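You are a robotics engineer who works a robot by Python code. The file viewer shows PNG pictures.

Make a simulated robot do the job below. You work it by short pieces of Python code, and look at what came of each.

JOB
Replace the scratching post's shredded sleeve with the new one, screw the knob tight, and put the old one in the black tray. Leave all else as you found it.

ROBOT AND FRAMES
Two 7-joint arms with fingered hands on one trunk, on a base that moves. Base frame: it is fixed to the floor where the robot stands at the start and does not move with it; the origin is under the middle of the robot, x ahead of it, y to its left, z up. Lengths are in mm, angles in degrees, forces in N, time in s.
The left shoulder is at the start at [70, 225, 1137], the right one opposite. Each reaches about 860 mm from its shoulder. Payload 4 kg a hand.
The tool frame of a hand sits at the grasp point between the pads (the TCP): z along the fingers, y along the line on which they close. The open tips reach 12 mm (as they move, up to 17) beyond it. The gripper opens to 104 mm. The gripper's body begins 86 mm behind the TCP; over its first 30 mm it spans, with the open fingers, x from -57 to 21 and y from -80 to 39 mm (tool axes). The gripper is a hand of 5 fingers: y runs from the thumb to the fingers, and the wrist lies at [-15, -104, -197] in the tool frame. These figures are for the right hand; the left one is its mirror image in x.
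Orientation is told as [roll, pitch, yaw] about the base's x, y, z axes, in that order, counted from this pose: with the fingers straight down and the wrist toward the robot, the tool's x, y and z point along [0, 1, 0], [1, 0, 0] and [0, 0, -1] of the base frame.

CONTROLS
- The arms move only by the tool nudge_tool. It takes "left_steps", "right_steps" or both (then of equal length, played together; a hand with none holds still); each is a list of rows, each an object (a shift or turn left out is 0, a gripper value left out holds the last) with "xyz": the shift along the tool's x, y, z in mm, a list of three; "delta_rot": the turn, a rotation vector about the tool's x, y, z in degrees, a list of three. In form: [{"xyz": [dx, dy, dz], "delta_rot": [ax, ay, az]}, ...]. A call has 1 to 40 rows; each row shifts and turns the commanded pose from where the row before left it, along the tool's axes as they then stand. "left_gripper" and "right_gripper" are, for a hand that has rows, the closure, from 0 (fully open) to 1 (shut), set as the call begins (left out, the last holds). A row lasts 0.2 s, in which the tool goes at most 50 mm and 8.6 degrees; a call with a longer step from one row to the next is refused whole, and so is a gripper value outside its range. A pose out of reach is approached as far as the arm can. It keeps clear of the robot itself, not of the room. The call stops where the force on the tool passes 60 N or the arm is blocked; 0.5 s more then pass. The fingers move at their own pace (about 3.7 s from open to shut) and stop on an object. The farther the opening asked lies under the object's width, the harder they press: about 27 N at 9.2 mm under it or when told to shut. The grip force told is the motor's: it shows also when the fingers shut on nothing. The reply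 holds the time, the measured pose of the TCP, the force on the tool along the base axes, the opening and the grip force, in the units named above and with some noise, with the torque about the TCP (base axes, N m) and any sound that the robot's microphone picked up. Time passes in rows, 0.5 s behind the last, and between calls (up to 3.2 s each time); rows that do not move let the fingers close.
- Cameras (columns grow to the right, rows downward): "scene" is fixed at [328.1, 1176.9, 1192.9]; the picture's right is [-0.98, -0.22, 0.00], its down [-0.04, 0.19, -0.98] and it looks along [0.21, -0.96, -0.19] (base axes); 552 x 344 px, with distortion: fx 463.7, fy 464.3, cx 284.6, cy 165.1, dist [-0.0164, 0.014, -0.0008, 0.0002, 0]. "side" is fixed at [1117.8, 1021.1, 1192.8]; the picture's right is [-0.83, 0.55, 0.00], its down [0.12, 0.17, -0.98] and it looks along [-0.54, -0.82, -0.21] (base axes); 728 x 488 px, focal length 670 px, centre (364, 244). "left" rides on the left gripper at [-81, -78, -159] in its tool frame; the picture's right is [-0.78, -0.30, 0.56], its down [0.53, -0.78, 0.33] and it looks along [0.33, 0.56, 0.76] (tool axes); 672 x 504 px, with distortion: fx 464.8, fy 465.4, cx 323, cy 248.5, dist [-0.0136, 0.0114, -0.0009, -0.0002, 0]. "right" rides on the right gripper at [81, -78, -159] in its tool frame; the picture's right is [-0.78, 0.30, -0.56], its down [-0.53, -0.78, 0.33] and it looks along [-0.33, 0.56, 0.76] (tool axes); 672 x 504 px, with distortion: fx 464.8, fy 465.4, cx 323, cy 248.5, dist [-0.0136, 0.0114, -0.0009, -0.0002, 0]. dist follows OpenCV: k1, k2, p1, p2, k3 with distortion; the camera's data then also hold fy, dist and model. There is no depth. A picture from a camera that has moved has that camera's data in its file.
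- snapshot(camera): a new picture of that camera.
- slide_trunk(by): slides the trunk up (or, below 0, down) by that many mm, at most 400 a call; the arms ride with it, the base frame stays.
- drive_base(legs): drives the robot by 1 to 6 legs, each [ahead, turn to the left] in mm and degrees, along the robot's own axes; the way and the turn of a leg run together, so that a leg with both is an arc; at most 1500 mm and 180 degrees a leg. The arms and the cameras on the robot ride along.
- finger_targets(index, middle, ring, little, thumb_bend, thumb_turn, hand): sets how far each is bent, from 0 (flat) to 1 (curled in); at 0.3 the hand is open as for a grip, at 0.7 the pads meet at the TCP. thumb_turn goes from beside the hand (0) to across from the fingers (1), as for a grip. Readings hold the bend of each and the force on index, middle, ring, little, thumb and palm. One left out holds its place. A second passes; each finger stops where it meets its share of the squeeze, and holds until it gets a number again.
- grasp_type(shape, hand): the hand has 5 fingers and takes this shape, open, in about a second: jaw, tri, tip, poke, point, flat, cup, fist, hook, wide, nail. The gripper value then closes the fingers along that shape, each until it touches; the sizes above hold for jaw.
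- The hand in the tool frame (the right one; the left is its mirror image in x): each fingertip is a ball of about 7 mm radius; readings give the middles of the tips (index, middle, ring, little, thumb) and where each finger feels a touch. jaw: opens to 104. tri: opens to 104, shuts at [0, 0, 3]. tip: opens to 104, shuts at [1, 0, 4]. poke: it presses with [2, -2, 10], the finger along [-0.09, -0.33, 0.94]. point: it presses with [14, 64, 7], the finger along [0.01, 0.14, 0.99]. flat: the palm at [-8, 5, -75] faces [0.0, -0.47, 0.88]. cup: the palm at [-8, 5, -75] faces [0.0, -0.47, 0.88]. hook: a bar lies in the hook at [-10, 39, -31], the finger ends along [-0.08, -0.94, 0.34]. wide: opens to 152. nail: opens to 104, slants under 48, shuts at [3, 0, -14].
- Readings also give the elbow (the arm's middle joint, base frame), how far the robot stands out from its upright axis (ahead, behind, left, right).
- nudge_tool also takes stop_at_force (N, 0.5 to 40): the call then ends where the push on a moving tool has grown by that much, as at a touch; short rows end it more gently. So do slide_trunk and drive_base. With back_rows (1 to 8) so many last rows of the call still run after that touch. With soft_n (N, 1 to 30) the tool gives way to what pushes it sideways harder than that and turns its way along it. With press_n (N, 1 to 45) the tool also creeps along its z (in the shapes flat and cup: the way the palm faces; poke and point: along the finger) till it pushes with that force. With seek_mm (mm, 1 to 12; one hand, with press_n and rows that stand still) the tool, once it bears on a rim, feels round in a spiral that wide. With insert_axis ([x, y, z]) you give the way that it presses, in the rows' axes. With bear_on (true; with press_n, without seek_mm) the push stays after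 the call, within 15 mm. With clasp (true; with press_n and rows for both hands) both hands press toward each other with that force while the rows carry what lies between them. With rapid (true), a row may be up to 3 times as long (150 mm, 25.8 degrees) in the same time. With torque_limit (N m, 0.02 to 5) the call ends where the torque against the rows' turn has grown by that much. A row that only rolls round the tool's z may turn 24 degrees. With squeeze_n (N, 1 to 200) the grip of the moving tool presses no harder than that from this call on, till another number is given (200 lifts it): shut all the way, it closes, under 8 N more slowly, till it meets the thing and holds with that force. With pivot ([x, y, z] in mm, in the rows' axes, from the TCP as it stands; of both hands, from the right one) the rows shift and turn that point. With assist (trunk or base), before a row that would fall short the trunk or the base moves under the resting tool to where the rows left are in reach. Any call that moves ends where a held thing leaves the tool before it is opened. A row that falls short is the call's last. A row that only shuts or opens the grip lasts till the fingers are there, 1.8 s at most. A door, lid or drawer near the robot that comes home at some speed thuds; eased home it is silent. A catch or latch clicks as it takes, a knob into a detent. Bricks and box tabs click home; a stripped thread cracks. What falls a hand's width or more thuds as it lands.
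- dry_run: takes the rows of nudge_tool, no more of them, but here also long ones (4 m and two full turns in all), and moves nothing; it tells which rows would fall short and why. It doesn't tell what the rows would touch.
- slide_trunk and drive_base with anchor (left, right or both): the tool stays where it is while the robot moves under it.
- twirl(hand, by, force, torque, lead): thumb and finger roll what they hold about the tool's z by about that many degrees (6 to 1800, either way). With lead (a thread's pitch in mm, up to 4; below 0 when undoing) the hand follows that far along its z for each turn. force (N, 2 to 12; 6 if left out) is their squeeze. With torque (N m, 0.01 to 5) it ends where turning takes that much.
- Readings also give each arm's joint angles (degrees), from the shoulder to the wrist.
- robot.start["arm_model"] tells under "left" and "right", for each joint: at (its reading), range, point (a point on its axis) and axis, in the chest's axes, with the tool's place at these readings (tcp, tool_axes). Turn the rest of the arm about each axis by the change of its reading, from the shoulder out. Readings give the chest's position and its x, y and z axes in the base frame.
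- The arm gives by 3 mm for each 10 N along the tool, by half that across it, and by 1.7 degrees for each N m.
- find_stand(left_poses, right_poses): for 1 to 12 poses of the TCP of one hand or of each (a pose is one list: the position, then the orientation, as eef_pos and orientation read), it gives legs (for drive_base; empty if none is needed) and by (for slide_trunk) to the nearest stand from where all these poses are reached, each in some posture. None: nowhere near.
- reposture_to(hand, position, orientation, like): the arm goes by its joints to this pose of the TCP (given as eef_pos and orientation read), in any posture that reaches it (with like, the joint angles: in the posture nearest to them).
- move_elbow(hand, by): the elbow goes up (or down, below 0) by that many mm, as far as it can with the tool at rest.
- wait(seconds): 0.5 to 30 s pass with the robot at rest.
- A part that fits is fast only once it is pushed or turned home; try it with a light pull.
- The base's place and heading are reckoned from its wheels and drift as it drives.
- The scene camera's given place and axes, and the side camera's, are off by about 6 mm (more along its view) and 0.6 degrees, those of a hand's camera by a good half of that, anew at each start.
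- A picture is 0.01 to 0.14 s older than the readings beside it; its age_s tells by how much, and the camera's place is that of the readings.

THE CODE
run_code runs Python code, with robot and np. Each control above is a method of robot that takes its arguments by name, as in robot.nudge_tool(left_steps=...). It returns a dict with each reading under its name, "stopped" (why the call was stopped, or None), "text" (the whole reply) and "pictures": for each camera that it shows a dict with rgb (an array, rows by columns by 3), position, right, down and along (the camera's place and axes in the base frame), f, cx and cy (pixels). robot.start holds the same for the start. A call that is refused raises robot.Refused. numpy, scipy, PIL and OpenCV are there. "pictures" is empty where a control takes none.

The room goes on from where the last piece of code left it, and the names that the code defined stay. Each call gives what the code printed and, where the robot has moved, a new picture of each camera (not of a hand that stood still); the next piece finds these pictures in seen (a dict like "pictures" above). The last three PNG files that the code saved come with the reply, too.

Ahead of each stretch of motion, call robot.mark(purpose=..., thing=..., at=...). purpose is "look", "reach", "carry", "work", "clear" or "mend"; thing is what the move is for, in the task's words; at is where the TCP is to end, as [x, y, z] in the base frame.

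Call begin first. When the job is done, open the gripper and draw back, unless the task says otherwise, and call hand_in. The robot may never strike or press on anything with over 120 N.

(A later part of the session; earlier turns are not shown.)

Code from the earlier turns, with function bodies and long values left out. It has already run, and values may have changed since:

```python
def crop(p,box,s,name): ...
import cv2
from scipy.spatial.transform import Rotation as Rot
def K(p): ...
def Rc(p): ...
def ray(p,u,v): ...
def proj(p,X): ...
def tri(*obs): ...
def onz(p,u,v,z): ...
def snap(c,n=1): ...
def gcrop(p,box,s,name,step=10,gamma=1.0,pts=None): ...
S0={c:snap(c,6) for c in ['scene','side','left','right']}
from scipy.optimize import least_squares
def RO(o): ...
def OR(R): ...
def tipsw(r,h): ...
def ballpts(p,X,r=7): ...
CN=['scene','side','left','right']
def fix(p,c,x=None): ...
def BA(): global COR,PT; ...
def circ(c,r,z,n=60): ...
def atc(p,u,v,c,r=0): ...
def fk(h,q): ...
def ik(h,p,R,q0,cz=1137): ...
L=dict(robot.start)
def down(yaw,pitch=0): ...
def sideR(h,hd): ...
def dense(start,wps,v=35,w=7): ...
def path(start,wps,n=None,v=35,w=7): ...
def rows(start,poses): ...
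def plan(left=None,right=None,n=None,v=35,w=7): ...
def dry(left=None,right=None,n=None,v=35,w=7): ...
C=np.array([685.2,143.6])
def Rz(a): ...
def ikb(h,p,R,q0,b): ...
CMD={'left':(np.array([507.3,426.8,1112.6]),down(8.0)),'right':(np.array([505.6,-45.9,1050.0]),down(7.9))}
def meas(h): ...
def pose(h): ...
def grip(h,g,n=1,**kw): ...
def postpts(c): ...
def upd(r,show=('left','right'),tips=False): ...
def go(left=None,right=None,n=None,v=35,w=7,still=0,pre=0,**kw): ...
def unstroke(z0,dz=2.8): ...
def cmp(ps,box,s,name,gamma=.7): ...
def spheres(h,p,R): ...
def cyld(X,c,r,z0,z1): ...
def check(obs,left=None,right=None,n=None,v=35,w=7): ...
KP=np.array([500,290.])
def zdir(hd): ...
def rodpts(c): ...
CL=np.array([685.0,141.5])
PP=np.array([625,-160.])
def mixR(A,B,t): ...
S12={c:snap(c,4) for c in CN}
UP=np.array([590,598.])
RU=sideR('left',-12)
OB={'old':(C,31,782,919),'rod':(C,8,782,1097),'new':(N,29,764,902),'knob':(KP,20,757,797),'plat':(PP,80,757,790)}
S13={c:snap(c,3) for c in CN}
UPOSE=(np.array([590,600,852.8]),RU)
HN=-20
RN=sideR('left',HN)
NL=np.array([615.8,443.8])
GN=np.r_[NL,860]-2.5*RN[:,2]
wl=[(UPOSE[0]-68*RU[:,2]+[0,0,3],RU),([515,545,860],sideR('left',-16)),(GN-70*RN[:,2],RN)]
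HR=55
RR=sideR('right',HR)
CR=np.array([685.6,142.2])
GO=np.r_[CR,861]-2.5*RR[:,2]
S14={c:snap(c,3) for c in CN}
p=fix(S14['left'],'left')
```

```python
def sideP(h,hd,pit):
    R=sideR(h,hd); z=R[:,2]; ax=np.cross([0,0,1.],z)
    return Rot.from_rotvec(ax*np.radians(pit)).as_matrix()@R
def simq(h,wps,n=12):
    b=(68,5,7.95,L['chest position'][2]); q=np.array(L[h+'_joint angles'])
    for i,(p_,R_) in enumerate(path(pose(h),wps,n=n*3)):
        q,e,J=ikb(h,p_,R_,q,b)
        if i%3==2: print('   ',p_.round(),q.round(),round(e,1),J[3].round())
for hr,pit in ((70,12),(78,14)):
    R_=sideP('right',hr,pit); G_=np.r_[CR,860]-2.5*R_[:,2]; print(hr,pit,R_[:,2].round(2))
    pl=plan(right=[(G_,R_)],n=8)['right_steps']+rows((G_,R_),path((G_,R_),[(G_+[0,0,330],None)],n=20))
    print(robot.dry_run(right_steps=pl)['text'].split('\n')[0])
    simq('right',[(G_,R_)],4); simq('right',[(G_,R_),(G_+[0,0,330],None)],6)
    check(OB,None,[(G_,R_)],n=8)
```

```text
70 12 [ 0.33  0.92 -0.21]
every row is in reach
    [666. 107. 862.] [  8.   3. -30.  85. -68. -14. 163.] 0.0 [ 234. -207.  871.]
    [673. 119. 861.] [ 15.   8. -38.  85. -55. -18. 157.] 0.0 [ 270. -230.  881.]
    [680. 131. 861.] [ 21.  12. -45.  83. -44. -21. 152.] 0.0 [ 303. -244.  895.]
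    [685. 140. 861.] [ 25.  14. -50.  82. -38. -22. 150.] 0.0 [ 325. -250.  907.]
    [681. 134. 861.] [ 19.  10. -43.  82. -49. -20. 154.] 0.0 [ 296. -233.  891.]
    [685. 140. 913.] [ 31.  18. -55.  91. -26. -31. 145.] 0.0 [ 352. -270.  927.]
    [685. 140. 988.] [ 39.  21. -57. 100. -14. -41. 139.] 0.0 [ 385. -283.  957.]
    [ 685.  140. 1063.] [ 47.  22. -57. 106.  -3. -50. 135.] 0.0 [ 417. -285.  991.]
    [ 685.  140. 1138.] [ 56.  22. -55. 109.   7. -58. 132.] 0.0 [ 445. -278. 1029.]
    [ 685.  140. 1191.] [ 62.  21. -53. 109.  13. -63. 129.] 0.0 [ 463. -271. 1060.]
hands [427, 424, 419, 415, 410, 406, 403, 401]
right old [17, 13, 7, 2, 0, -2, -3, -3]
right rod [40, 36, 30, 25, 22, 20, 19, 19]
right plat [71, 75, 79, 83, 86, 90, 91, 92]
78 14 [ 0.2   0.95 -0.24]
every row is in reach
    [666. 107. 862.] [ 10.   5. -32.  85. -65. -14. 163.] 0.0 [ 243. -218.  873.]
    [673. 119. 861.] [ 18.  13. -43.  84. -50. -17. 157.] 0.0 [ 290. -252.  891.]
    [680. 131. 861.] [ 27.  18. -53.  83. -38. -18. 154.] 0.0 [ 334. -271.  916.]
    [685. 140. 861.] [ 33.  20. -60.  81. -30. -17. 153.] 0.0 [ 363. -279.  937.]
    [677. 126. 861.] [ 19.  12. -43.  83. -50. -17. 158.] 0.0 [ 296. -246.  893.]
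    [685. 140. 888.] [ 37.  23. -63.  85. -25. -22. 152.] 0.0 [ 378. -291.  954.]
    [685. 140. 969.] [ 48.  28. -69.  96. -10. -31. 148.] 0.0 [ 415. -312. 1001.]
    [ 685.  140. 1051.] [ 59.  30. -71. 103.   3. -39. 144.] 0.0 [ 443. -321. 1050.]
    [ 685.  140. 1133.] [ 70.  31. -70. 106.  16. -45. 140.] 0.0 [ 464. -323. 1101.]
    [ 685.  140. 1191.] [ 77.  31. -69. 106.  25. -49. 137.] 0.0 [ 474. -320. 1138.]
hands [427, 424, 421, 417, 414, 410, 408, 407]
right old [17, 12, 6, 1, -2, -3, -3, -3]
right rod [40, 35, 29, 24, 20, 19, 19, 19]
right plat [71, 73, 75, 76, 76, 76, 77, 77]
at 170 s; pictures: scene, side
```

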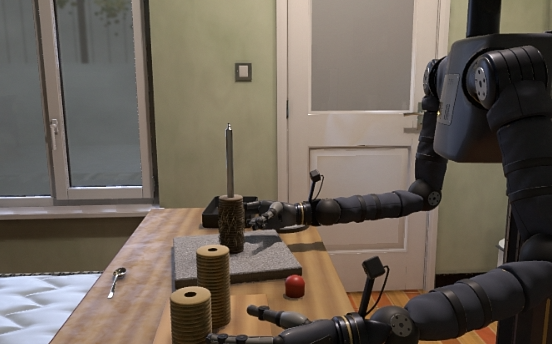

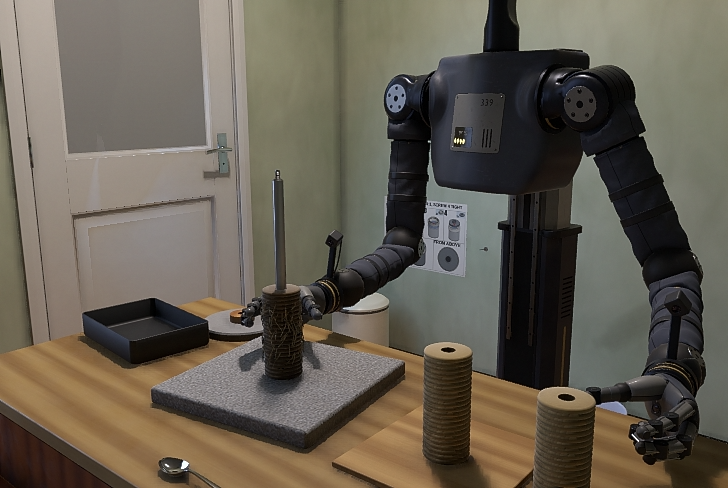

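```python
RR=sideP('right',70,12); GO=np.r_[CR,860]-2.5*RR[:,2]
def chain(h,segs):
    cur=pose(h); out=[]
    for wps,n in segs:
        ps=path(cur,wps,n); out+=rows(cur,ps); cur=ps[-1]
    return out
for hn,hl in ((-22,-52),(-28,-55)):
    RN=sideP('left',hn,10); GN=np.r_[NL,858]-2.5*RN[:,2]; RS2=sideP('left',hl,10)
    wl=[([518,545,862],sideP('left',(hn-12)/2,4)),(GN-70*zdir(hn),RN)]
    T_=np.r_[CL,1202]-2.5*RS2[:,2]
    pl=chain('left',[(wl,8),([(GN,None)],4),([(GN+[0,0,60],None),(T_,RS2)],14),([(T_-[0,0,326],None)],14)])
    print(robot.dry_run(left_steps=pl)['text'].split('\n')[0])
    simq('left',wl+[(GN,None)],6); simq('left',wl+[(GN,None),(GN+[0,0,60],None),(T_,RS2),(T_-[0,0,326],None)],10)
    check(OB,wl,n=8)
```

```text
every row is in reach
    [519. 578. 860.] [-13.  25.  21.  87. -18.   8. 135.] 0.0 [ 35. 376. 904.]
    [518. 539. 862.] [-17.  26.  18.  94. -19.   3. 135.] 0.0 [ 17. 376. 909.]
    [529. 501. 860.] [-18.  26.  13.  99. -20.  -2. 134.] 0.0 [ 14. 376. 910.]
    [551. 468. 858.] [-15.  28.   7. 100. -20.  -8. 133.] 0.0 [ 27. 385. 911.]
    [586. 450. 858.] [ -9.  26.   3.  98. -21. -11. 132.] 0.0 [ 59. 378. 900.]
    [614. 445. 858.] [ -4.  25.   1.  94. -22. -12. 131.] 0.0 [ 85. 376. 896.]
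    [520. 529. 862.] [-18.  26.  17.  96. -19.   1. 135.] 0.0 [ 14. 375. 909.]
    [589. 452. 858.] [ -9.  26.   3.  97. -21. -11. 132.] 0.0 [ 61. 379. 900.]
    [614. 441. 942.] [ -3.  38.  -3. 107. -10. -24. 132.] 0.0 [ 83. 437. 933.]
    [ 629.  380. 1032.] [  7.  47. -10. 117.   2. -36. 130.] 0.0 [119. 479. 971.]
    [ 648.  297. 1102.] [ 24.  43. -21. 123.   9. -50. 124.] 0.0 [190. 473. 979.]
    [ 668.  208. 1164.] [ 40.  33. -29. 121.  13. -62. 120.] 0.0 [276. 435. 992.]
    [ 683.  143. 1174.] [ 46.  28. -34. 116.  18. -58. 116.] 0.0 [ 311.  410. 1001.]
    [ 683.  143. 1064.] [ 32.  28. -35. 112.   8. -43. 117.] 0.0 [255. 402. 950.]
    [683. 143. 954.] [ 20.  24. -34. 102.  -3. -27. 118.] 0.0 [210. 375. 913.]
    [683. 143. 876.] [ 15.  18. -32.  91.  -9. -14. 117.] 0.0 [189. 344. 894.]
hands [422, 407, 386, 364, 342, 320, 304, 296]
left new [108, 100, 88, 79, 67, 56, 44, 36]
left up [25, 19, 14, 16, 22, 30, 32, 34]
every row is in reach
    [519. 579. 860.] [-14.  27.  20.  86. -18.   9. 136.] 0.0 [ 35. 383. 907.]
    [518. 541. 862.] [-18.  29.  16.  92. -18.   6. 137.] 0.0 [ 15. 392. 918.]
    [531. 505. 860.] [-18.  32.  11.  96. -18.   2. 137.] 0.0 [ 15. 404. 925.]
    [555. 474. 858.] [-15.  35.   5.  96. -18.  -2. 138.] 0.0 [ 31. 421. 931.]
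    [588. 454. 858.] [ -9.  33.  -0.  95. -19.  -5. 136.] 0.0 [ 60. 415. 920.]
    [614. 445. 858.] [ -4.  32.  -3.  92. -19.  -7. 136.] 0.0 [ 84. 412. 916.]
    [520. 530. 862.] [-18.  30.  15.  94. -18.   5. 137.] 0.0 [ 13. 395. 920.]
    [593. 454. 858.] [ -7.  33.  -1.  94. -18.  -5. 136.] 0.0 [ 65. 415. 920.]
    [615. 440. 946.] [ -3.  46.  -7. 105.  -8. -18. 138.] 0.0 [ 82. 473. 964.]
    [ 629.  378. 1034.] [  9.  56. -16. 115.   4. -29. 137.] 0.0 [ 118.  511. 1010.]
    [ 648.  296. 1104.] [ 28.  52. -27. 121.  13. -43. 130.] 0.0 [ 185.  504. 1016.]
    [ 669.  207. 1165.] [ 45.  40. -35. 120.  18. -55. 124.] 0.0 [ 270.  467. 1022.]
    [ 684.  144. 1173.] [ 50.  33. -40. 115.  23. -53. 120.] 0.0 [ 307.  438. 1027.]
    [ 684.  144. 1063.] [ 36.  33. -41. 111.  10. -39. 121.] 0.0 [259. 428. 973.]
    [684. 144. 953.] [ 24.  28. -39. 101.  -1. -24. 121.] 0.0 [218. 398. 929.]
    [684. 144. 876.] [ 18.  22. -36.  89.  -8. -12. 120.] 0.0 [199. 365. 905.]
hands [422, 408, 388, 368, 347, 327, 312, 305]
left new [109, 101, 91, 82, 71, 58, 44, 36]
left up [25, 18, 13, 14, 18, 23, 21, 21]
at 170 s; pictures: scene, side
```

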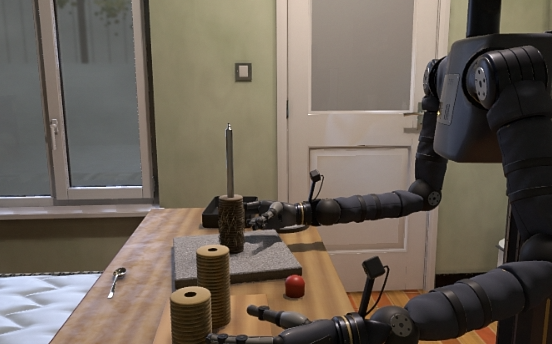

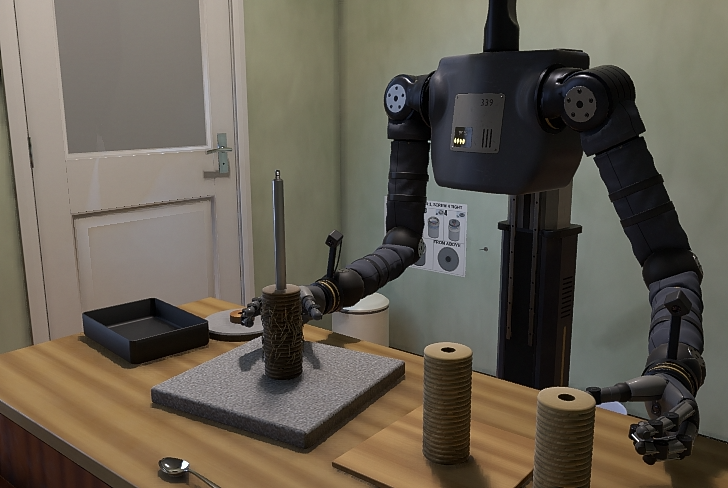

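```python
HN=-22; RN=sideP('left',HN,10); GN=np.r_[NL,858]-2.5*RN[:,2]
wl=[([511,548,862],sideP('left',-16,4)),(GN-70*zdir(HN),RN)]
r=dry(wl,[(GO,RR)],n=10)
if 'every row' in r['text']: r=go(wl,[(GO,RR)],n=10)
S14={c:snap(c,3) for c in CN}
p=fix(S14['left'],'left')
gcrop(p,(250,220,580,490),3.5,'a.png',gamma=.7,step=20,pts=proj(p,np.vstack([circ(NL,28.5,900),circ(NL,8.6,902.5,16)])))
p=fix(S14['right'],'right')
gcrop(p,(0,130,400,490),3,'b.png',gamma=.7,step=20,pts=proj(p,np.vstack([circ(CR,28.5,917.5),circ(CR,8,921,16),circ(CR,8,965,16)])))
```

```text
10 rows: every row is in reach
left fingertips at the last pose, as now bent (base frame): [[572.0, 516.0, 867.0], [568.0, 516.0, 849.0], [489.0, 485.0, 844.0], [482.0, 487.0, 834.0], [530.0, 419.0, 858.0]]
right fingertips at the last pose, as now bent (base frame): [[737.0, 127.0, 868.0], [736.0, 124.0, 850.0], [658.0, 87.0, 847.0], [654.0, 78.0, 837.0], [635.0, 161.0, 860.0]]
t 172.3 stopped: None chest z 1195.3
   stops so far 1
left [546.4, 468.0, 859.1] [-79.9, 0.2, 68.1] F [-0.1, 0.1, 0.1] T [0.0, -0.04, -0.01] w 91.3 g 0.1 ff [0.0, 0.1, 0.0, 0.0, 0.0, 0.0]
    q [-16.3, 27.6, 8.1, 101.3, -17.1, -8.0, 130.3] tips [[-8.9, 52.6, 4.5], [8.7, 50.9, 4.4], [25.3, -6.7, -55.9], [36.8, -7.6, -62.4], [-0.3, -53.2, 3.3]]
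right [685.2, 138.8, 860.4] [78.0, -0.1, -20.1] F [0.3, 0.2, 0.2] T [0.02, 0.0, -0.01] w 94.0 g 0.1 ff [0.1, 0.0, 0.1, 0.0, 0.0, 0.1]
    q [24.1, 12.9, -48.4, 82.2, -37.8, -21.4, 148.4] tips [[8.8, 53.2, 3.6], [-8.6, 52.8, 5.1], [-25.1, -7.5, -55.1], [-37.5, -7.8, -62.4], [0.3, -53.6, 3.4]]
   err left [-2.2 -2.9  0.7] [-0.1  0.2  0.1]
   err right [ 0.4 -1.1 -0.1] [-0.  -0.1 -0.1]
at 172 s; pictures: scene, right, left, side, a.png, b.png
```

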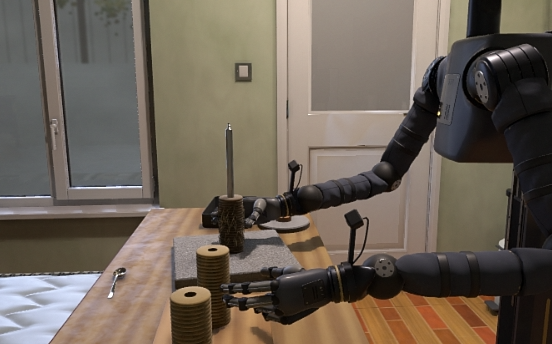

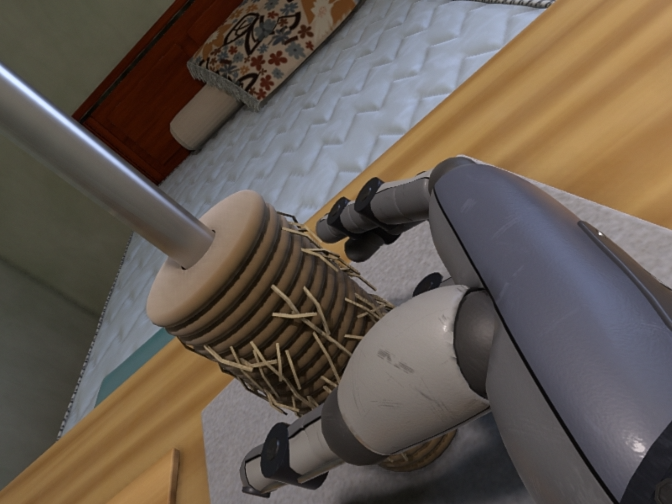

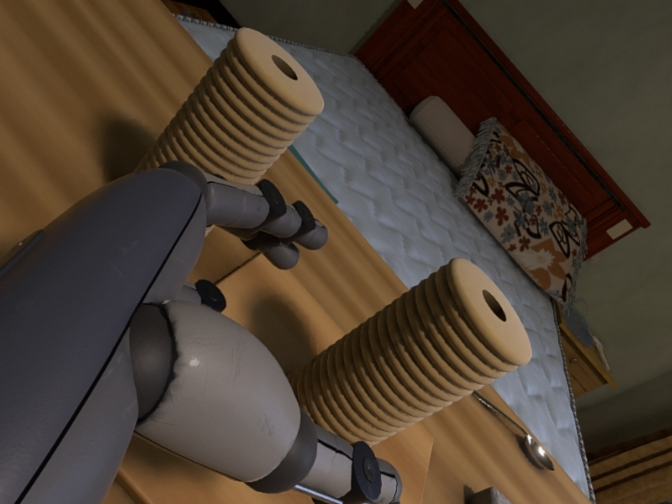

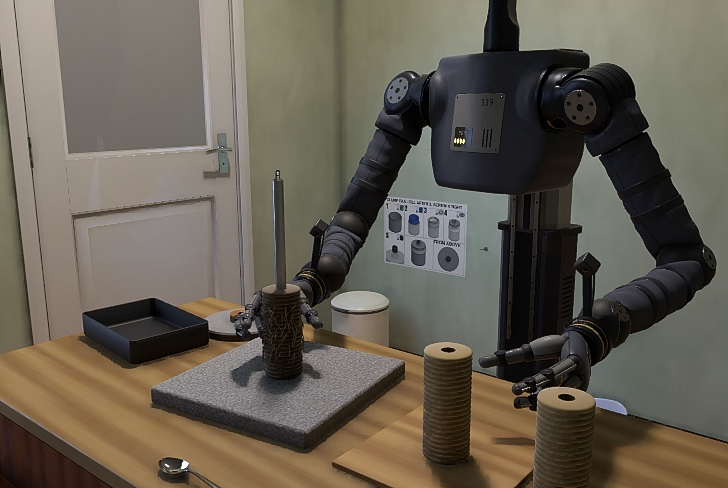

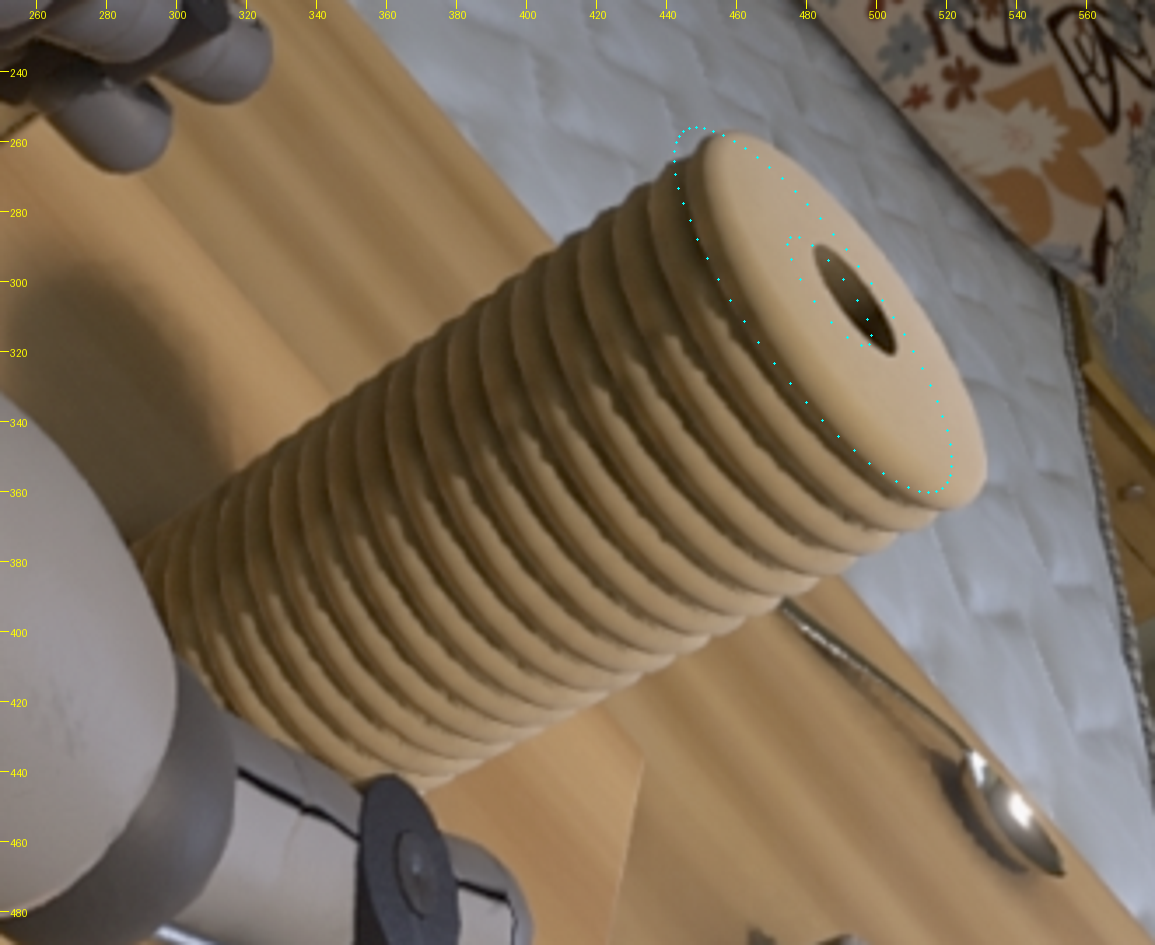

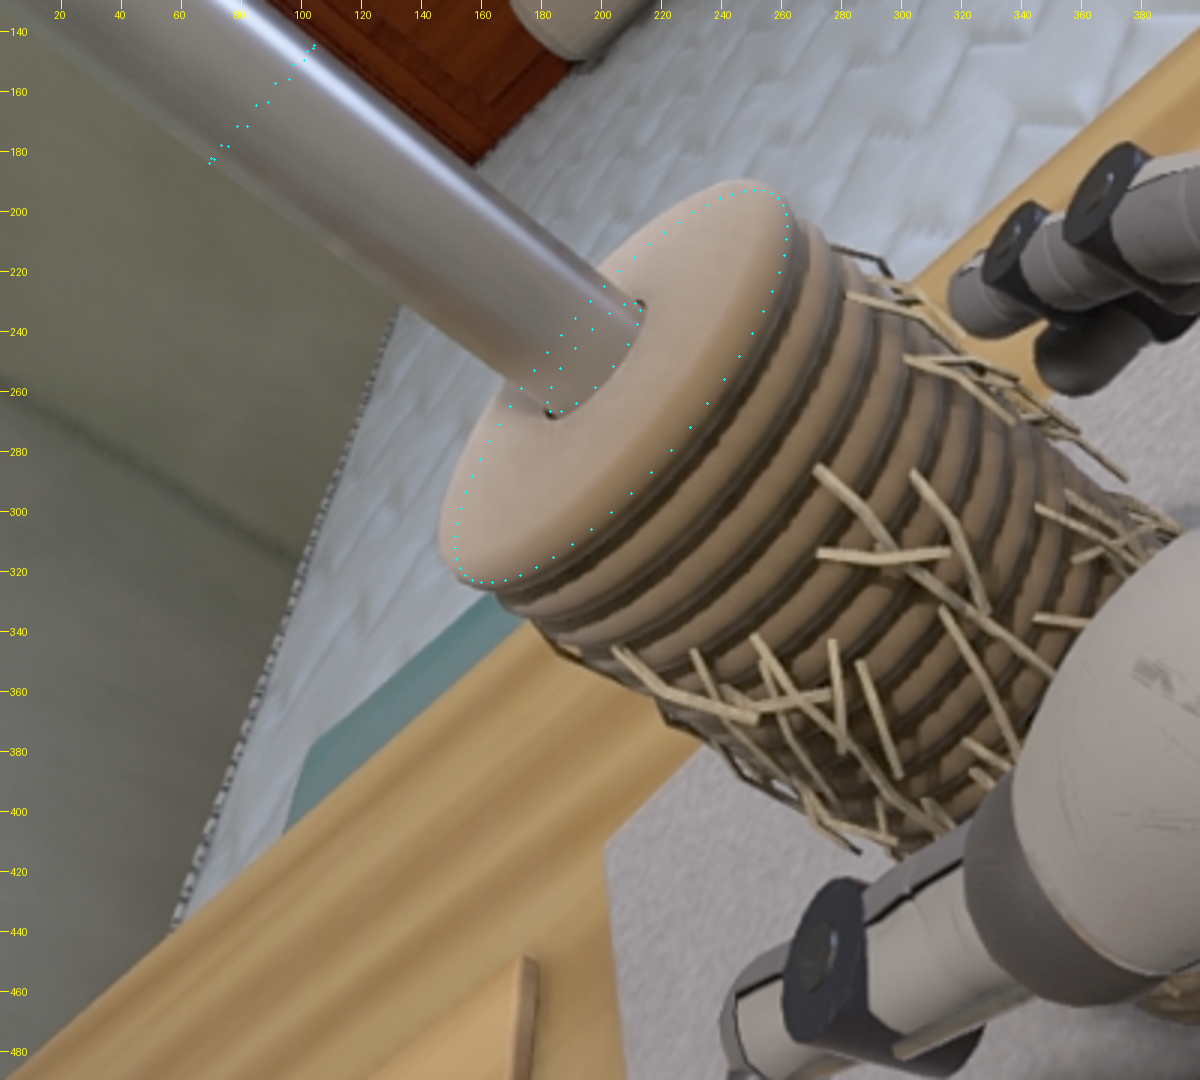

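```python
def toolcam(h):
    p=dict(robot.start['pictures'][h]); t=np.array(robot.start[h+'_eef_pos']); R=RO(robot.start[h+'_orientation'])
    q=dict(p); q['position']=np.array([81 if h=='right' else -81,-78,-159.]); print(R.T@(p['position']-t))
    for k in ('right','down','along'): q[k]=R.T@p[k]
    return fix(q,h)
TC={h:toolcam(h) for h in ('left','right')}
def holefit(p,uv,rad=40,thr=None):
    a=cv2.GaussianBlur(p['rgb'].astype(np.float32).mean(2),(0,0),0.7); u,v=map(int,uv)
    sub=cv2.resize(a[v-rad:v+rad,u-rad:u+rad],None,fx=4,fy=4,interpolation=cv2.INTER_CUBIC)
    thr=thr or .8*np.percentile(sub[2*rad:6*rad,2*rad:6*rad],70)
    n,lab=cv2.connectedComponents((sub<thr).astype(np.uint8)); m=(lab==lab[4*rad,4*rad]).astype(np.uint8)
    c=max(cv2.findContours(m,cv2.RETR_EXTERNAL,cv2.CHAIN_APPROX_NONE)[0],key=len)[:,0,:]
    return (c+.5)/4-.5+[u-rad,v-rad]
def circfit(cam,pts,normal,r,X0):
    D=np.array([ray(cam,*x)[1] for x in pts[::3]]); o=np.array(cam['position'])
    def f(X):
        t=((X-o)@normal)/(D@normal); return np.linalg.norm(o+D*t[:,None]-X,axis=1)-r
    s=least_squares(f,X0,loss='soft_l1',f_scale=.3); return s.x.round(2),np.std(s.fun).round(2)
for nm,S,uv in (('held',S12,(418,293)),('down',S13,(418,293))):
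    c=holefit(S['left'],uv); print(nm,cv2.fitEllipse(c.astype(np.float32)),circfit(TC['left'],c,np.array([-1,0,0.]),8.7,[-42,0,3]))
c=holefit(S14['left'],(493,305),30); nrm=RN.T@[0,0,1.]
X,e=circfit(TC['left'],c,nrm,8.7,[-55,0,65]); print(cv2.fitEllipse(c.astype(np.float32)),X,e,CMD['left'][0]+RN@X)
print(proj(TC['left'],[-42,0,3.5]))
```

```text
[ -80.5  -77.5 -159.4]
[  80.5         -79.67843347 -159.46117784]
held ((417.532470703125, 292.8616943359375), (10.603494644165039, 47.86104202270508), 148.36245727539062) (array([-42.43,  -3.48,   0.09]), np.float64(0.15))
down ((418.5687561035156, 292.20196533203125), (10.477253913879395, 48.1668586730957), 148.30296325683594) (array([-42.9 ,  -3.49,   0.06]), np.float64(0.16))
((493.9818420410156, 305.3249816894531), (10.599231719970703, 38.74325180053711), 144.13426208496094) [-57.19  -0.92  58.81] 0.17 [611.17683852 444.67562652 904.54302651]
[[416.50999647 287.79189774]]
at 172 s; pictures: none, as the robot has not moved
```

```python
CMD['left']=(CMD['left'][0]+[-1.5,-2.5,0.5],CMD['left'][1])
GN=np.r_[NL,858]-3.0*RN[:,2]
r=go([(GN,None)],[(GO,None)],n=8,still=4,right_gripper=0.62)
dry(right=[(GO+[0,0,330],None)],n=24)
S15={c:snap(c,3) for c in CN}
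```

```text
t 175.1 stopped: None chest z 1196.2
   left_mean force [0.02, -0.02, -0.04]
   right_mean force [0.64, -0.18, 0.18]
   right_touch [[9.3, 27.1, 3.8], [-9.0, 27.1, 3.9], None, None, [-0.2, -28.4, 3.4]]
   stops so far 1
left [614.1, 443.8, 858.0] [-79.9, 0.1, 68.1] F [-0.3, -0.2, 0.3] T [0.04, 0.01, 0.06] w 91.3 g 0.1 ff [0.1, 0.0, 0.0, 0.1, 0.0, 0.1]
    q [-4.1, 25.2, 0.7, 94.1, -21.7, -11.9, 131.5] tips [[-8.9, 52.6, 4.5], [8.7, 50.9, 4.4], [25.3, -6.7, -55.9], [36.8, -7.6, -62.4], [-0.3, -53.2, 3.3]]
right [685.5, 139.1, 860.2] [78.2, 0.0, -20.1] F [0.4, -0.3, 0.0] T [0.03, 0.05, 0.0] w 46.2 g 20.1 ff [10.3, 10.2, 0.1, 0.1, 19.6, 0.0]
    q [24.0, 12.7, -48.2, 82.0, -38.1, -21.3, 148.4] tips [[8.3, 32.0, 4.1], [-9.2, 31.8, 4.0], [-24.6, -4.3, -66.3], [-37.0, -6.3, -70.6], [-0.2, -33.8, 2.9]]
   err left [ 1.  -1.1 -0.5] [-0.1  0.1  0.1]
   err right [ 0.7 -0.8 -0.3] [ 0.2 -0.1 -0.1]
24 rows: every row is in reach
right fingertips at the last pose, as now bent (base frame): [[717.0, 134.0, 1197.0], [715.0, 131.0, 1181.0], [658.0, 75.0, 1179.0], [654.0, 69.0, 1168.0], [654.0, 153.0, 1189.0]]
at 175 s; pictures: scene, right, left, side
```

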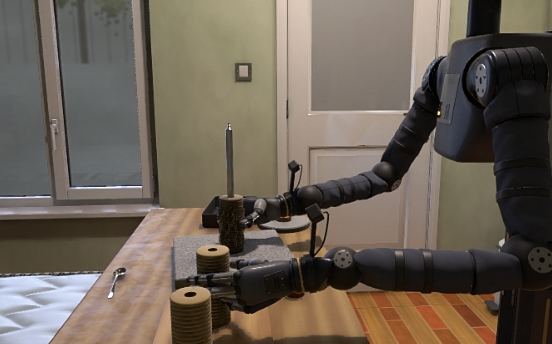

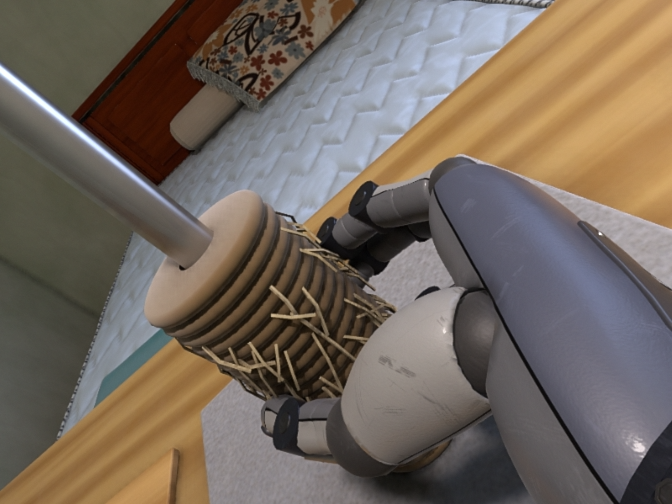

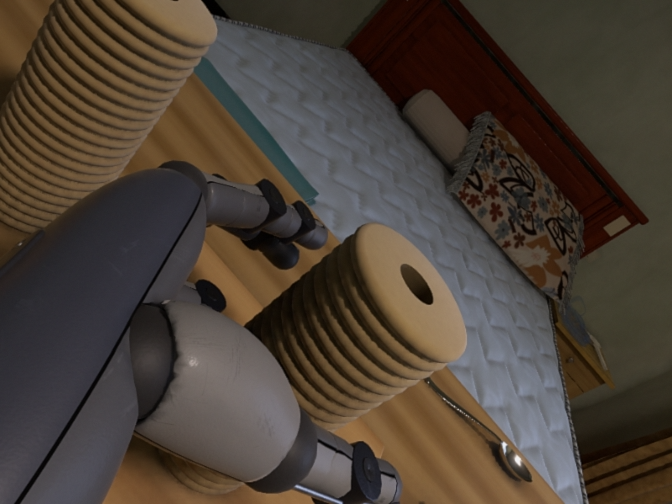

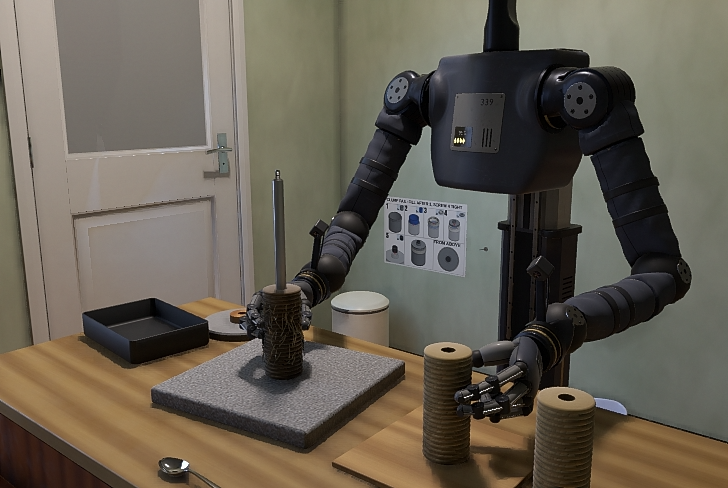

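```python
c=holefit(S15['left'],(417,284),36); X,e=circfit(TC['left'],c,nrm,8.9,[-43,0,-5]); X=X+[0,1.9,0]; print(X,e,'expected',nrm*44+[0,0,3])
off=X-(nrm*44+[0,0,3]); off-=nrm*(off@nrm); print(off)
robot.mark(purpose='carry',thing='shredded sleeve',at=[802,-198,792])
if np.linalg.norm(off)<2.5:
    r=go([(GN,None)],[(GO+[0,0,330],None)],n=24,stop_at_force=8,still=2,left_gripper=0.61)
else:
    r=go(None,[(GO+[0,0,330],None)],n=24,stop_at_force=8,still=2)
S16={c:snap(c,3) for c in CN}
```

```text
[-44.91  -0.89  -5.23] 0.1 expected [-4.33315411e+01  4.73981971e-16 -4.64051982e+00]
[ 0.05321069 -0.89       -0.30177282]
t 188.7 stopped: None chest z 1196.3
   left_mean force [-0.43, 0.3, 0.45]
   left_touch [[-8.0, 25.9, 3.9], [8.8, 27.2, 3.6], None, None, [0.0, -29.7, 3.4]]
   right_mean force [-0.35, 0.34, -1.7]
   right_touch [[7.1, 25.8, 3.9], [-8.9, 26.0, 4.3], None, None, [-0.2, -30.2, 3.3]]
   stops so far 1
left [614.2, 443.7, 858.0] [-79.9, 0.2, 68.1] F [0.3, 0.5, 0.6] T [-0.06, 0.01, -0.04] w 46.5 g 18.2 ff [8.2, 9.6, 0.0, 0.0, 17.8, 0.0]
    q [-4.1, 25.2, 0.7, 94.2, -21.6, -11.9, 131.5] tips [[-8.4, 29.8, 4.0], [8.6, 31.6, 4.3], [25.4, -3.5, -66.5], [37.0, -5.0, -70.5], [-0.2, -34.9, 3.1]]
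right [685.3, 140.5, 1189.4] [78.1, 0.0, -19.7] F [0.1, -0.3, -2.1] T [0.0, -0.02, -0.03] w 46.1 g 19.1 ff [8.7, 9.8, 0.1, 0.0, 18.6, 0.0]
    q [61.4, 20.6, -51.9, 109.0, 13.2, -62.3, 128.5] tips [[8.1, 30.7, 3.7], [-9.2, 31.8, 4.0], [-24.6, -4.3, -66.3], [-37.0, -6.3, -70.6], [-0.2, -33.8, 2.9]]
   err left [ 1.1 -1.2 -0.5] [-0.1  0.2  0.1]
   err right [ 0.5  0.6 -1.1] [ 0.1 -0.   0.3]
at 189 s; pictures: scene, right, left, side
```

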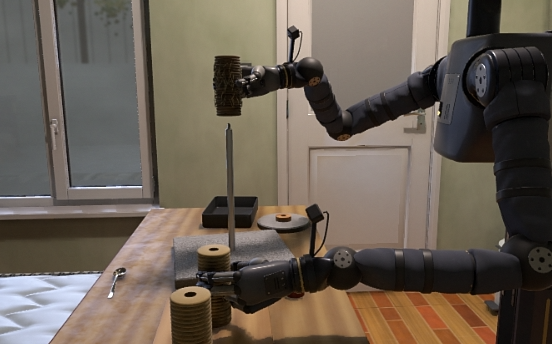

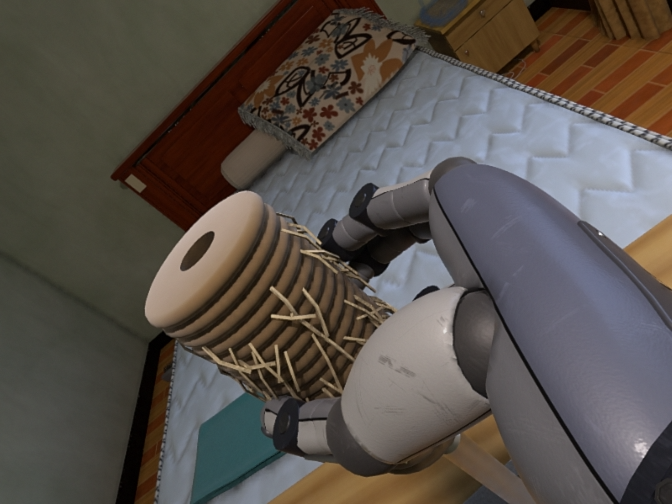

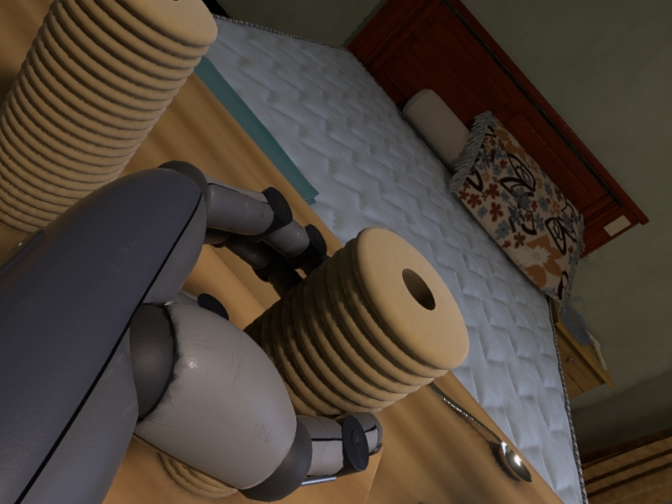

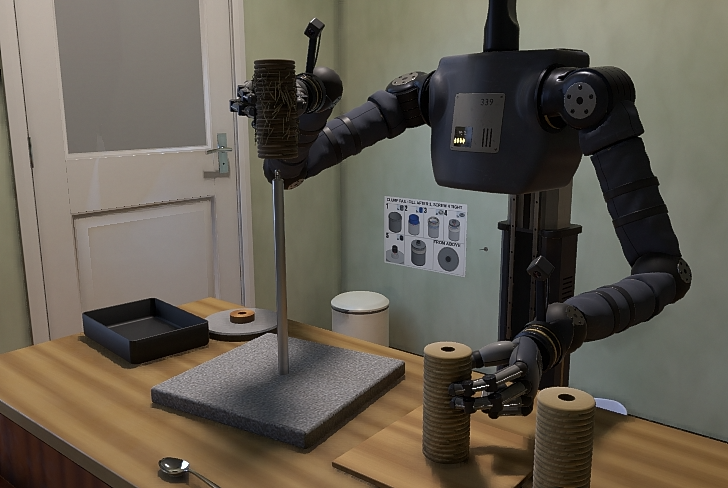

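```python
Q=sideR('right',70).T@RR; RT=down(9.9,-5)@Q
TP=np.array([802.4,-199.5])+9*np.array([-.172,.985])
wr=[([735,10,1160],mixR(RR,RT,.22)),([792,-165,980],mixR(RR,RT,.8)),([*TP,870],RT),([*TP,803],RT)]
HL=-50; RS2=sideP('left',HL,10)
TN=np.r_[CL,1204]-3.5*RS2[:,2]+1.5*RS2[:,1]
wl=[(GN+[0,0,70],None),([632,375,1100],sideP('left',-30,10)),([668,215,1203],sideP('left',-44,10)),(TN,RS2)]
OB={'rod':(C,8,782,1097),'knob':(KP,20,757,797),'plat':(PP,80,757,790),'up':(UP+[2.5,1.5],29,757,895)}
check(OB,wl,wr,n=22); r=dry(wl,wr,n=22); simq('right',wr,6)
if 'every row' in r['text']:
    robot.mark(purpose='carry',thing='shredded sleeve to the tray, new sleeve to the post',at=[801,-191,793])
    r=go(wl,wr,n=22)
S17={c:snap(c,6) for c in CN}
gcrop(S17['side'],(225,50,345,200),7,'a.png',gamma=.7)
gcrop(S17['scene'],(195,45,275,145),10,'b.png',gamma=.7)
```

```text
hands [363, 370, 383, 390, 394, 397, 400, 405, 411, 419, 419, 398, 376, 355, 335, 320, 310, 303, 298, 295, 296, 297]
left rod [254, 254, 254, 254, 250, 244, 235, 224, 212, 198, 183, 169, 156, 143, 133, 124, 116, 109, 96, 79, 70, 66]
left up [40, 40, 40, 42, 56, 77, 101, 126, 152, 178, 204, 230, 256, 281, 304, 327, 349, 369, 386, 404, 418, 425]
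right rod [61, 75, 82, 89, 103, 120, 139, 161, 183, 207, 229, 242, 234, 226, 218, 214, 212, 208, 203, 203, 203, 203]
right plat [380, 378, 375, 369, 359, 349, 338, 326, 310, 288, 267, 244, 221, 198, 175, 150, 126, 102, 79, 58, 48, 45]
22 rows: every row is in reach
left fingertips at the last pose, as now bent (base frame): [[710.0, 161.0, 1211.0], [709.0, 164.0, 1194.0], [636.0, 196.0, 1191.0], [631.0, 200.0, 1180.0], [659.0, 121.0, 1203.0]]
right fingertips at the last pose, as now bent (base frame): [[831.0, -178.0, 799.0], [834.0, -195.0, 802.0], [794.0, -203.0, 871.0], [793.0, -214.0, 878.0], [768.0, -197.0, 796.0]]
    [ 713.   69. 1179.] [ 65.  33. -51. 108.  30. -59. 115.] 0.0 [ 454. -335. 1088.]
    [ 747.  -25. 1142.] [ 70.  44. -55. 102.  49. -56.  89.] 0.0 [ 433. -392. 1124.]
    [ 773. -105. 1073.] [ 72.  49. -60.  93.  57. -58.  64.] 0.0 [ 422. -412. 1136.]
    [ 791. -163.  985.] [ 72.  48. -69.  86.  51. -58.  48.] 0.0 [ 424. -407. 1130.]
    [ 801. -190.  880.] [ 68.  42. -77.  77.  39. -56.  42.] 0.0 [ 434. -381. 1103.]
    [ 801. -191.  803.] [ 62.  38. -79.  69.  33. -49.  45.] 0.0 [ 434. -361. 1071.]
t 193.7 stopped: None chest z 1196.2
   left_touch [[-7.8, 24.3, 3.8], [9.2, 26.8, 3.3], None, None, [1.4, -29.6, 3.1]]
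   right_touch [[9.8, 25.6, 3.7], [-9.0, 25.4, 4.2], None, None, [1.5, -29.8, 2.4]]
   stops so far 1
left [681.3, 145.7, 1201.5] [-79.9, 0.0, 40.0] F [0.1, -0.1, -1.9] T [-0.01, 0.04, -0.01] w 46.5 g 18.2 ff [8.2, 9.5, 0.0, 0.1, 17.8, 0.0]
    q [51.4, 28.2, -36.0, 116.6, 18.5, -63.0, 119.0] tips [[-8.4, 29.8, 4.0], [8.7, 30.2, 4.1], [25.4, -3.5, -66.5], [37.0, -5.0, -70.5], [1.1, -35.3, 3.6]]
right [800.6, -189.6, 800.1] [-12.0, -4.9, 9.7] F [-0.2, -0.7, -1.1] T [-0.01, 0.01, -0.01] w 46.2 g 19.7 ff [9.6, 10.0, 0.0, 0.1, 19.6, 0.0]
    q [62.1, 38.0, -80.1, 69.6, 32.4, -48.6, 46.3] tips [[8.7, 31.0, 3.7], [-9.2, 30.1, 4.6], [-24.6, -4.3, -66.3], [-37.0, -6.3, -70.6], [0.8, -35.1, 3.8]]
   err left [-2.6  0.6 -3.1] [ 0.1  0.1 -0. ]
   err right [-0.3  1.  -2.9] [-0.   0.1 -0.2]
at 194 s; pictures: scene, right, left, side, a.png, b.png
```

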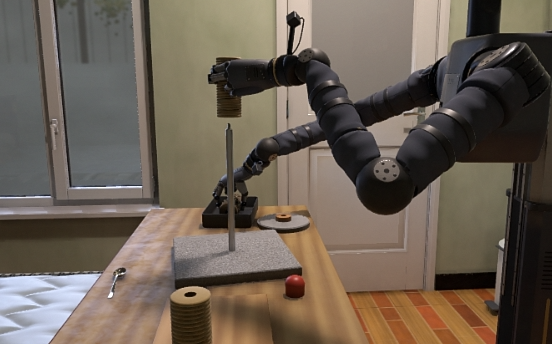

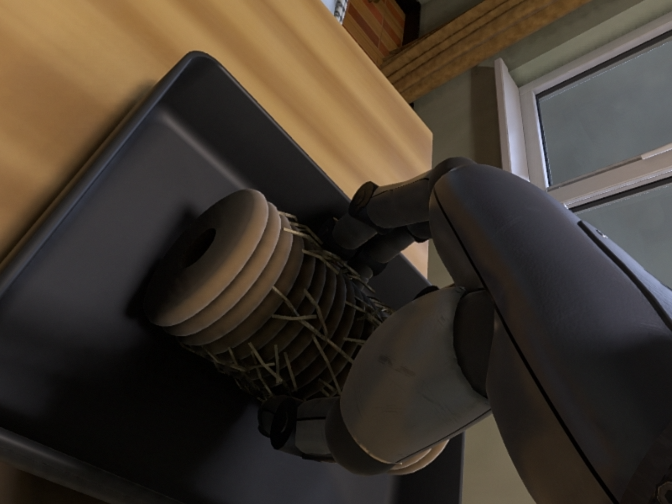

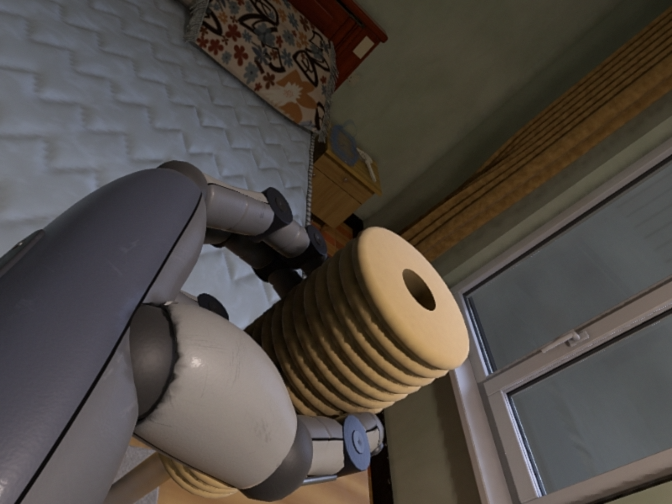

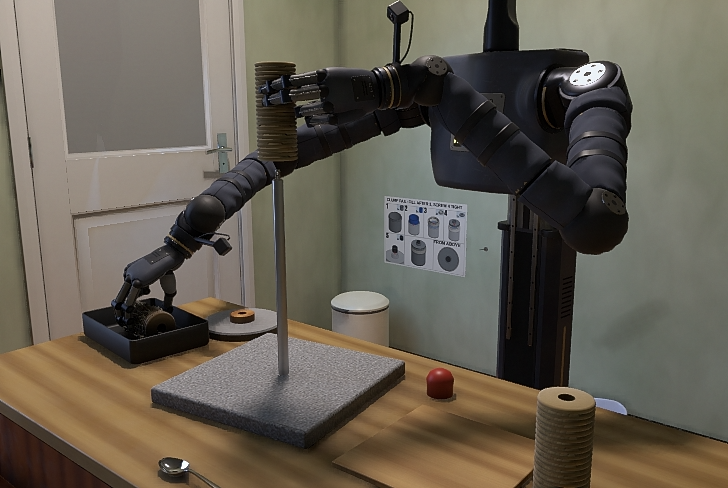

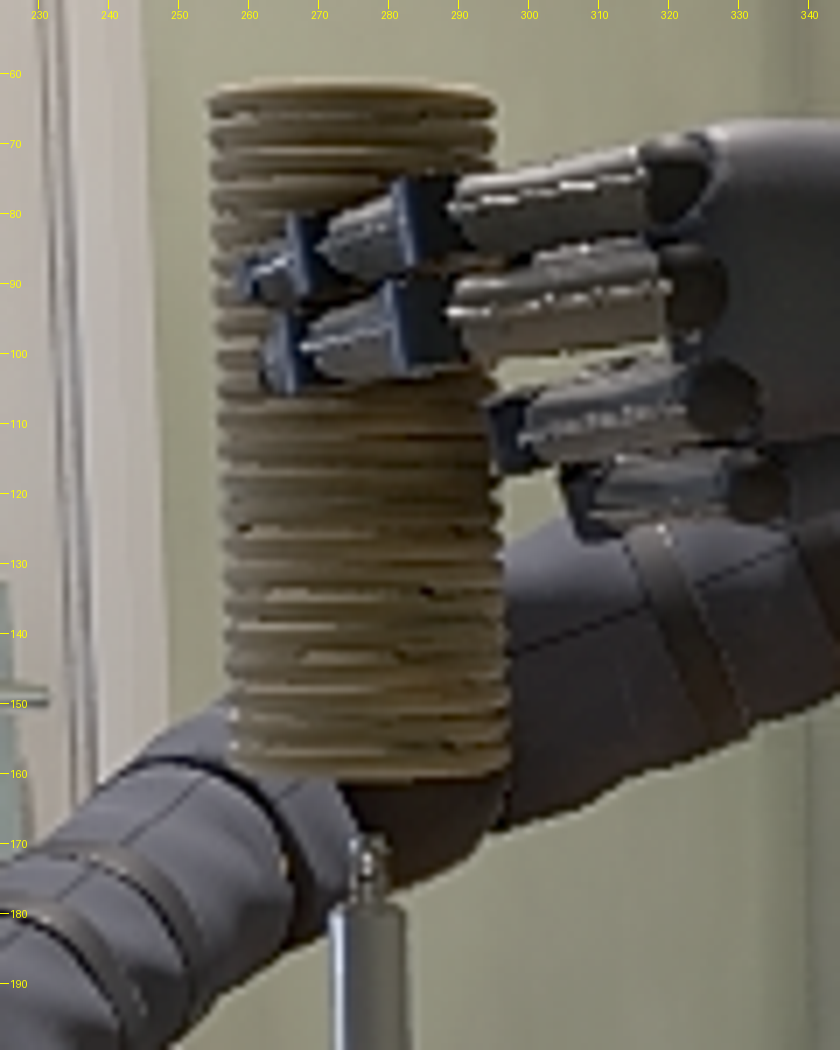

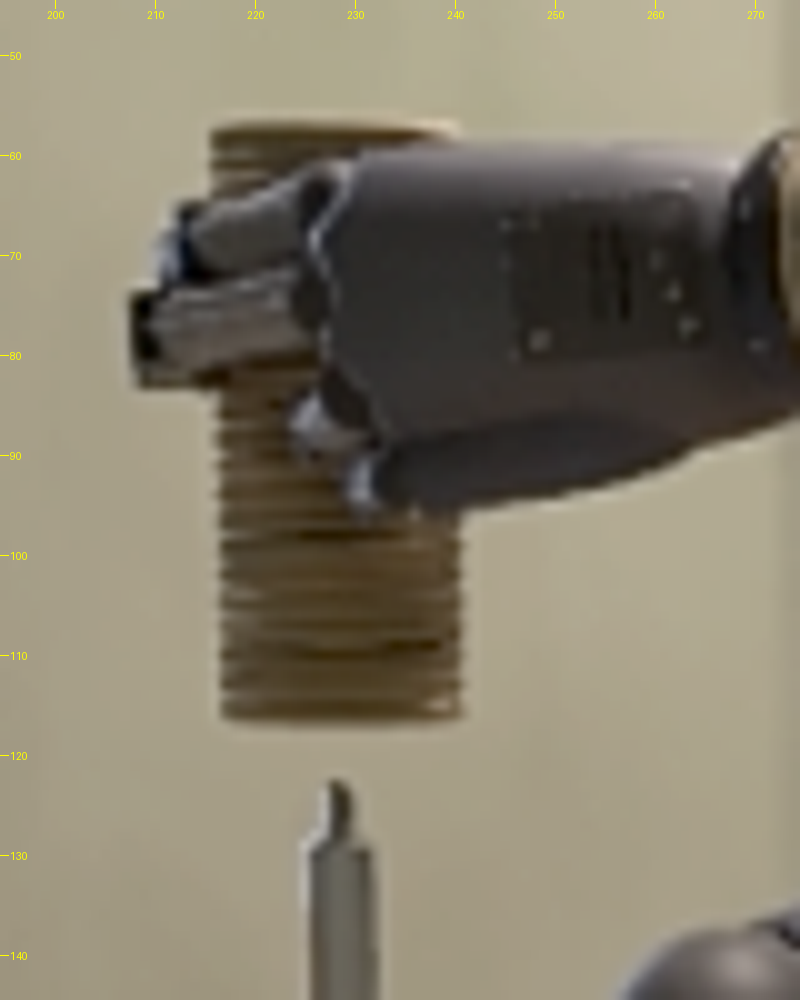

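```python
robot.mark(purpose='carry',thing='shredded sleeve',at=[801,-191,793])
r=go(right=[([*TP,787],None)],n=8,stop_at_force=3)
if r['stopped']:
    robot.mark(purpose='clear',thing='shredded sleeve',at=[801,-191,860])
    r=grip('right',0.33)
    robot.mark(purpose='carry',thing='new sleeve',at=[684,145,878])
    TN2=TN+[0.9,-0.2,0]
    r=go(left=[(TN2-[0,0,8],None),(TN2-[0,0,60],None)],right=[(CMD['right'][0]+[0,0,60],None)],n=12,stop_at_force=4,still=2)
S18={c:snap(c,3) for c in CN}
```

```text
t 195.2 stopped: stopped in row 5 (right hand): the force on the tool changed by as much as was asked; the commanded pose now lies on the row's line, as far along as the tool got chest z 1196.1
   right_touch [[9.0, 25.6, 3.9], [-8.8, 25.0, 3.9], None, None, [1.3, -29.7, 3.5]]
   stops so far 1
   stopped in row 5 (right hand) the force on the tool changed by as much as was asked; the commanded pose now lies on the row's line, as far along as the tool got
right [801.6, -190.4, 795.5] [-12.1, -4.9, 9.7] F [0.6, -0.1, -1.6] T [0.01, 0.0, -0.01] w 46.3 g 19.7 ff [9.3, 10.2, 0.1, 0.0, 19.7, 0.0]
    q [61.6, 37.5, -80.0, 68.3, 32.1, -47.9, 46.2] tips [[9.7, 30.1, 3.6], [-9.2, 30.1, 4.6], [-24.6, -4.3, -66.3], [-37.0, -6.3, -70.6], [0.8, -35.1, 3.8]]
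t 196.7 stopped: None chest z 1196.2
   right_mean force [-0.18, 0.01, -0.3]
   stops so far 1
right [800.5, -189.7, 795.3] [-12.0, -5.0, 9.7] F [0.2, -0.2, 0.6] T [-0.02, 0.0, -0.02] w 71.2 g 0.0 ff [0.0, 0.0, 0.1, 0.0, 0.0, 0.0]
    q [61.7, 37.5, -80.0, 68.3, 32.1, -47.8, 46.2] tips [[9.4, 41.4, 4.4], [-7.5, 41.5, 4.0], [-25.0, -8.7, -57.3], [-37.1, -7.5, -64.0], [0.4, -42.6, 3.5]]
t 200.2 stopped: None chest z 1196.6
   left_mean force [0.22, -0.01, -1.43]
   left_touch [[-7.6, 25.2, 2.2], [9.3, 26.1, 4.0], None, None, [0.6, -29.6, 3.3]]
   right_mean force [-0.31, 0.1, -0.03]
   stops so far 1
left [683.6, 144.6, 1141.1] [-79.8, 0.0, 40.1] F [0.8, 0.5, -1.8] T [0.0, 0.02, 0.03] w 47.1 g 18.4 ff [9.4, 9.5, 0.0, 0.1, 19.0, 0.0]
    q [42.8, 29.0, -37.2, 116.3, 12.1, -55.6, 120.3] tips [[-8.4, 29.8, 4.0], [8.7, 30.2, 4.1], [25.4, -3.5, -66.5], [37.0, -5.0, -70.5], [-0.7, -35.2, 2.4]]
right [800.6, -189.7, 854.6] [-12.0, -4.9, 10.2] F [0.3, 0.0, -0.6] T [-0.02, 0.0, 0.02] w 70.7 g 0.1 ff [0.1, 0.1, 0.0, 0.0, 0.1, 0.0]
    q [65.8, 40.6, -77.8, 74.9, 36.4, -54.2, 42.5] tips [[9.4, 41.4, 4.4], [-7.5, 41.5, 4.0], [-24.7, -7.4, -55.5], [-35.4, -8.3, -62.2], [0.4, -42.6, 3.5]]
   err left [-1.2 -0.3 -3.5] [0.2 0.1 0.1]
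   err right [-1.   0.7 -0.9] [0.1 0.  0.5]
at 200 s; pictures: scene, right, left, side
```

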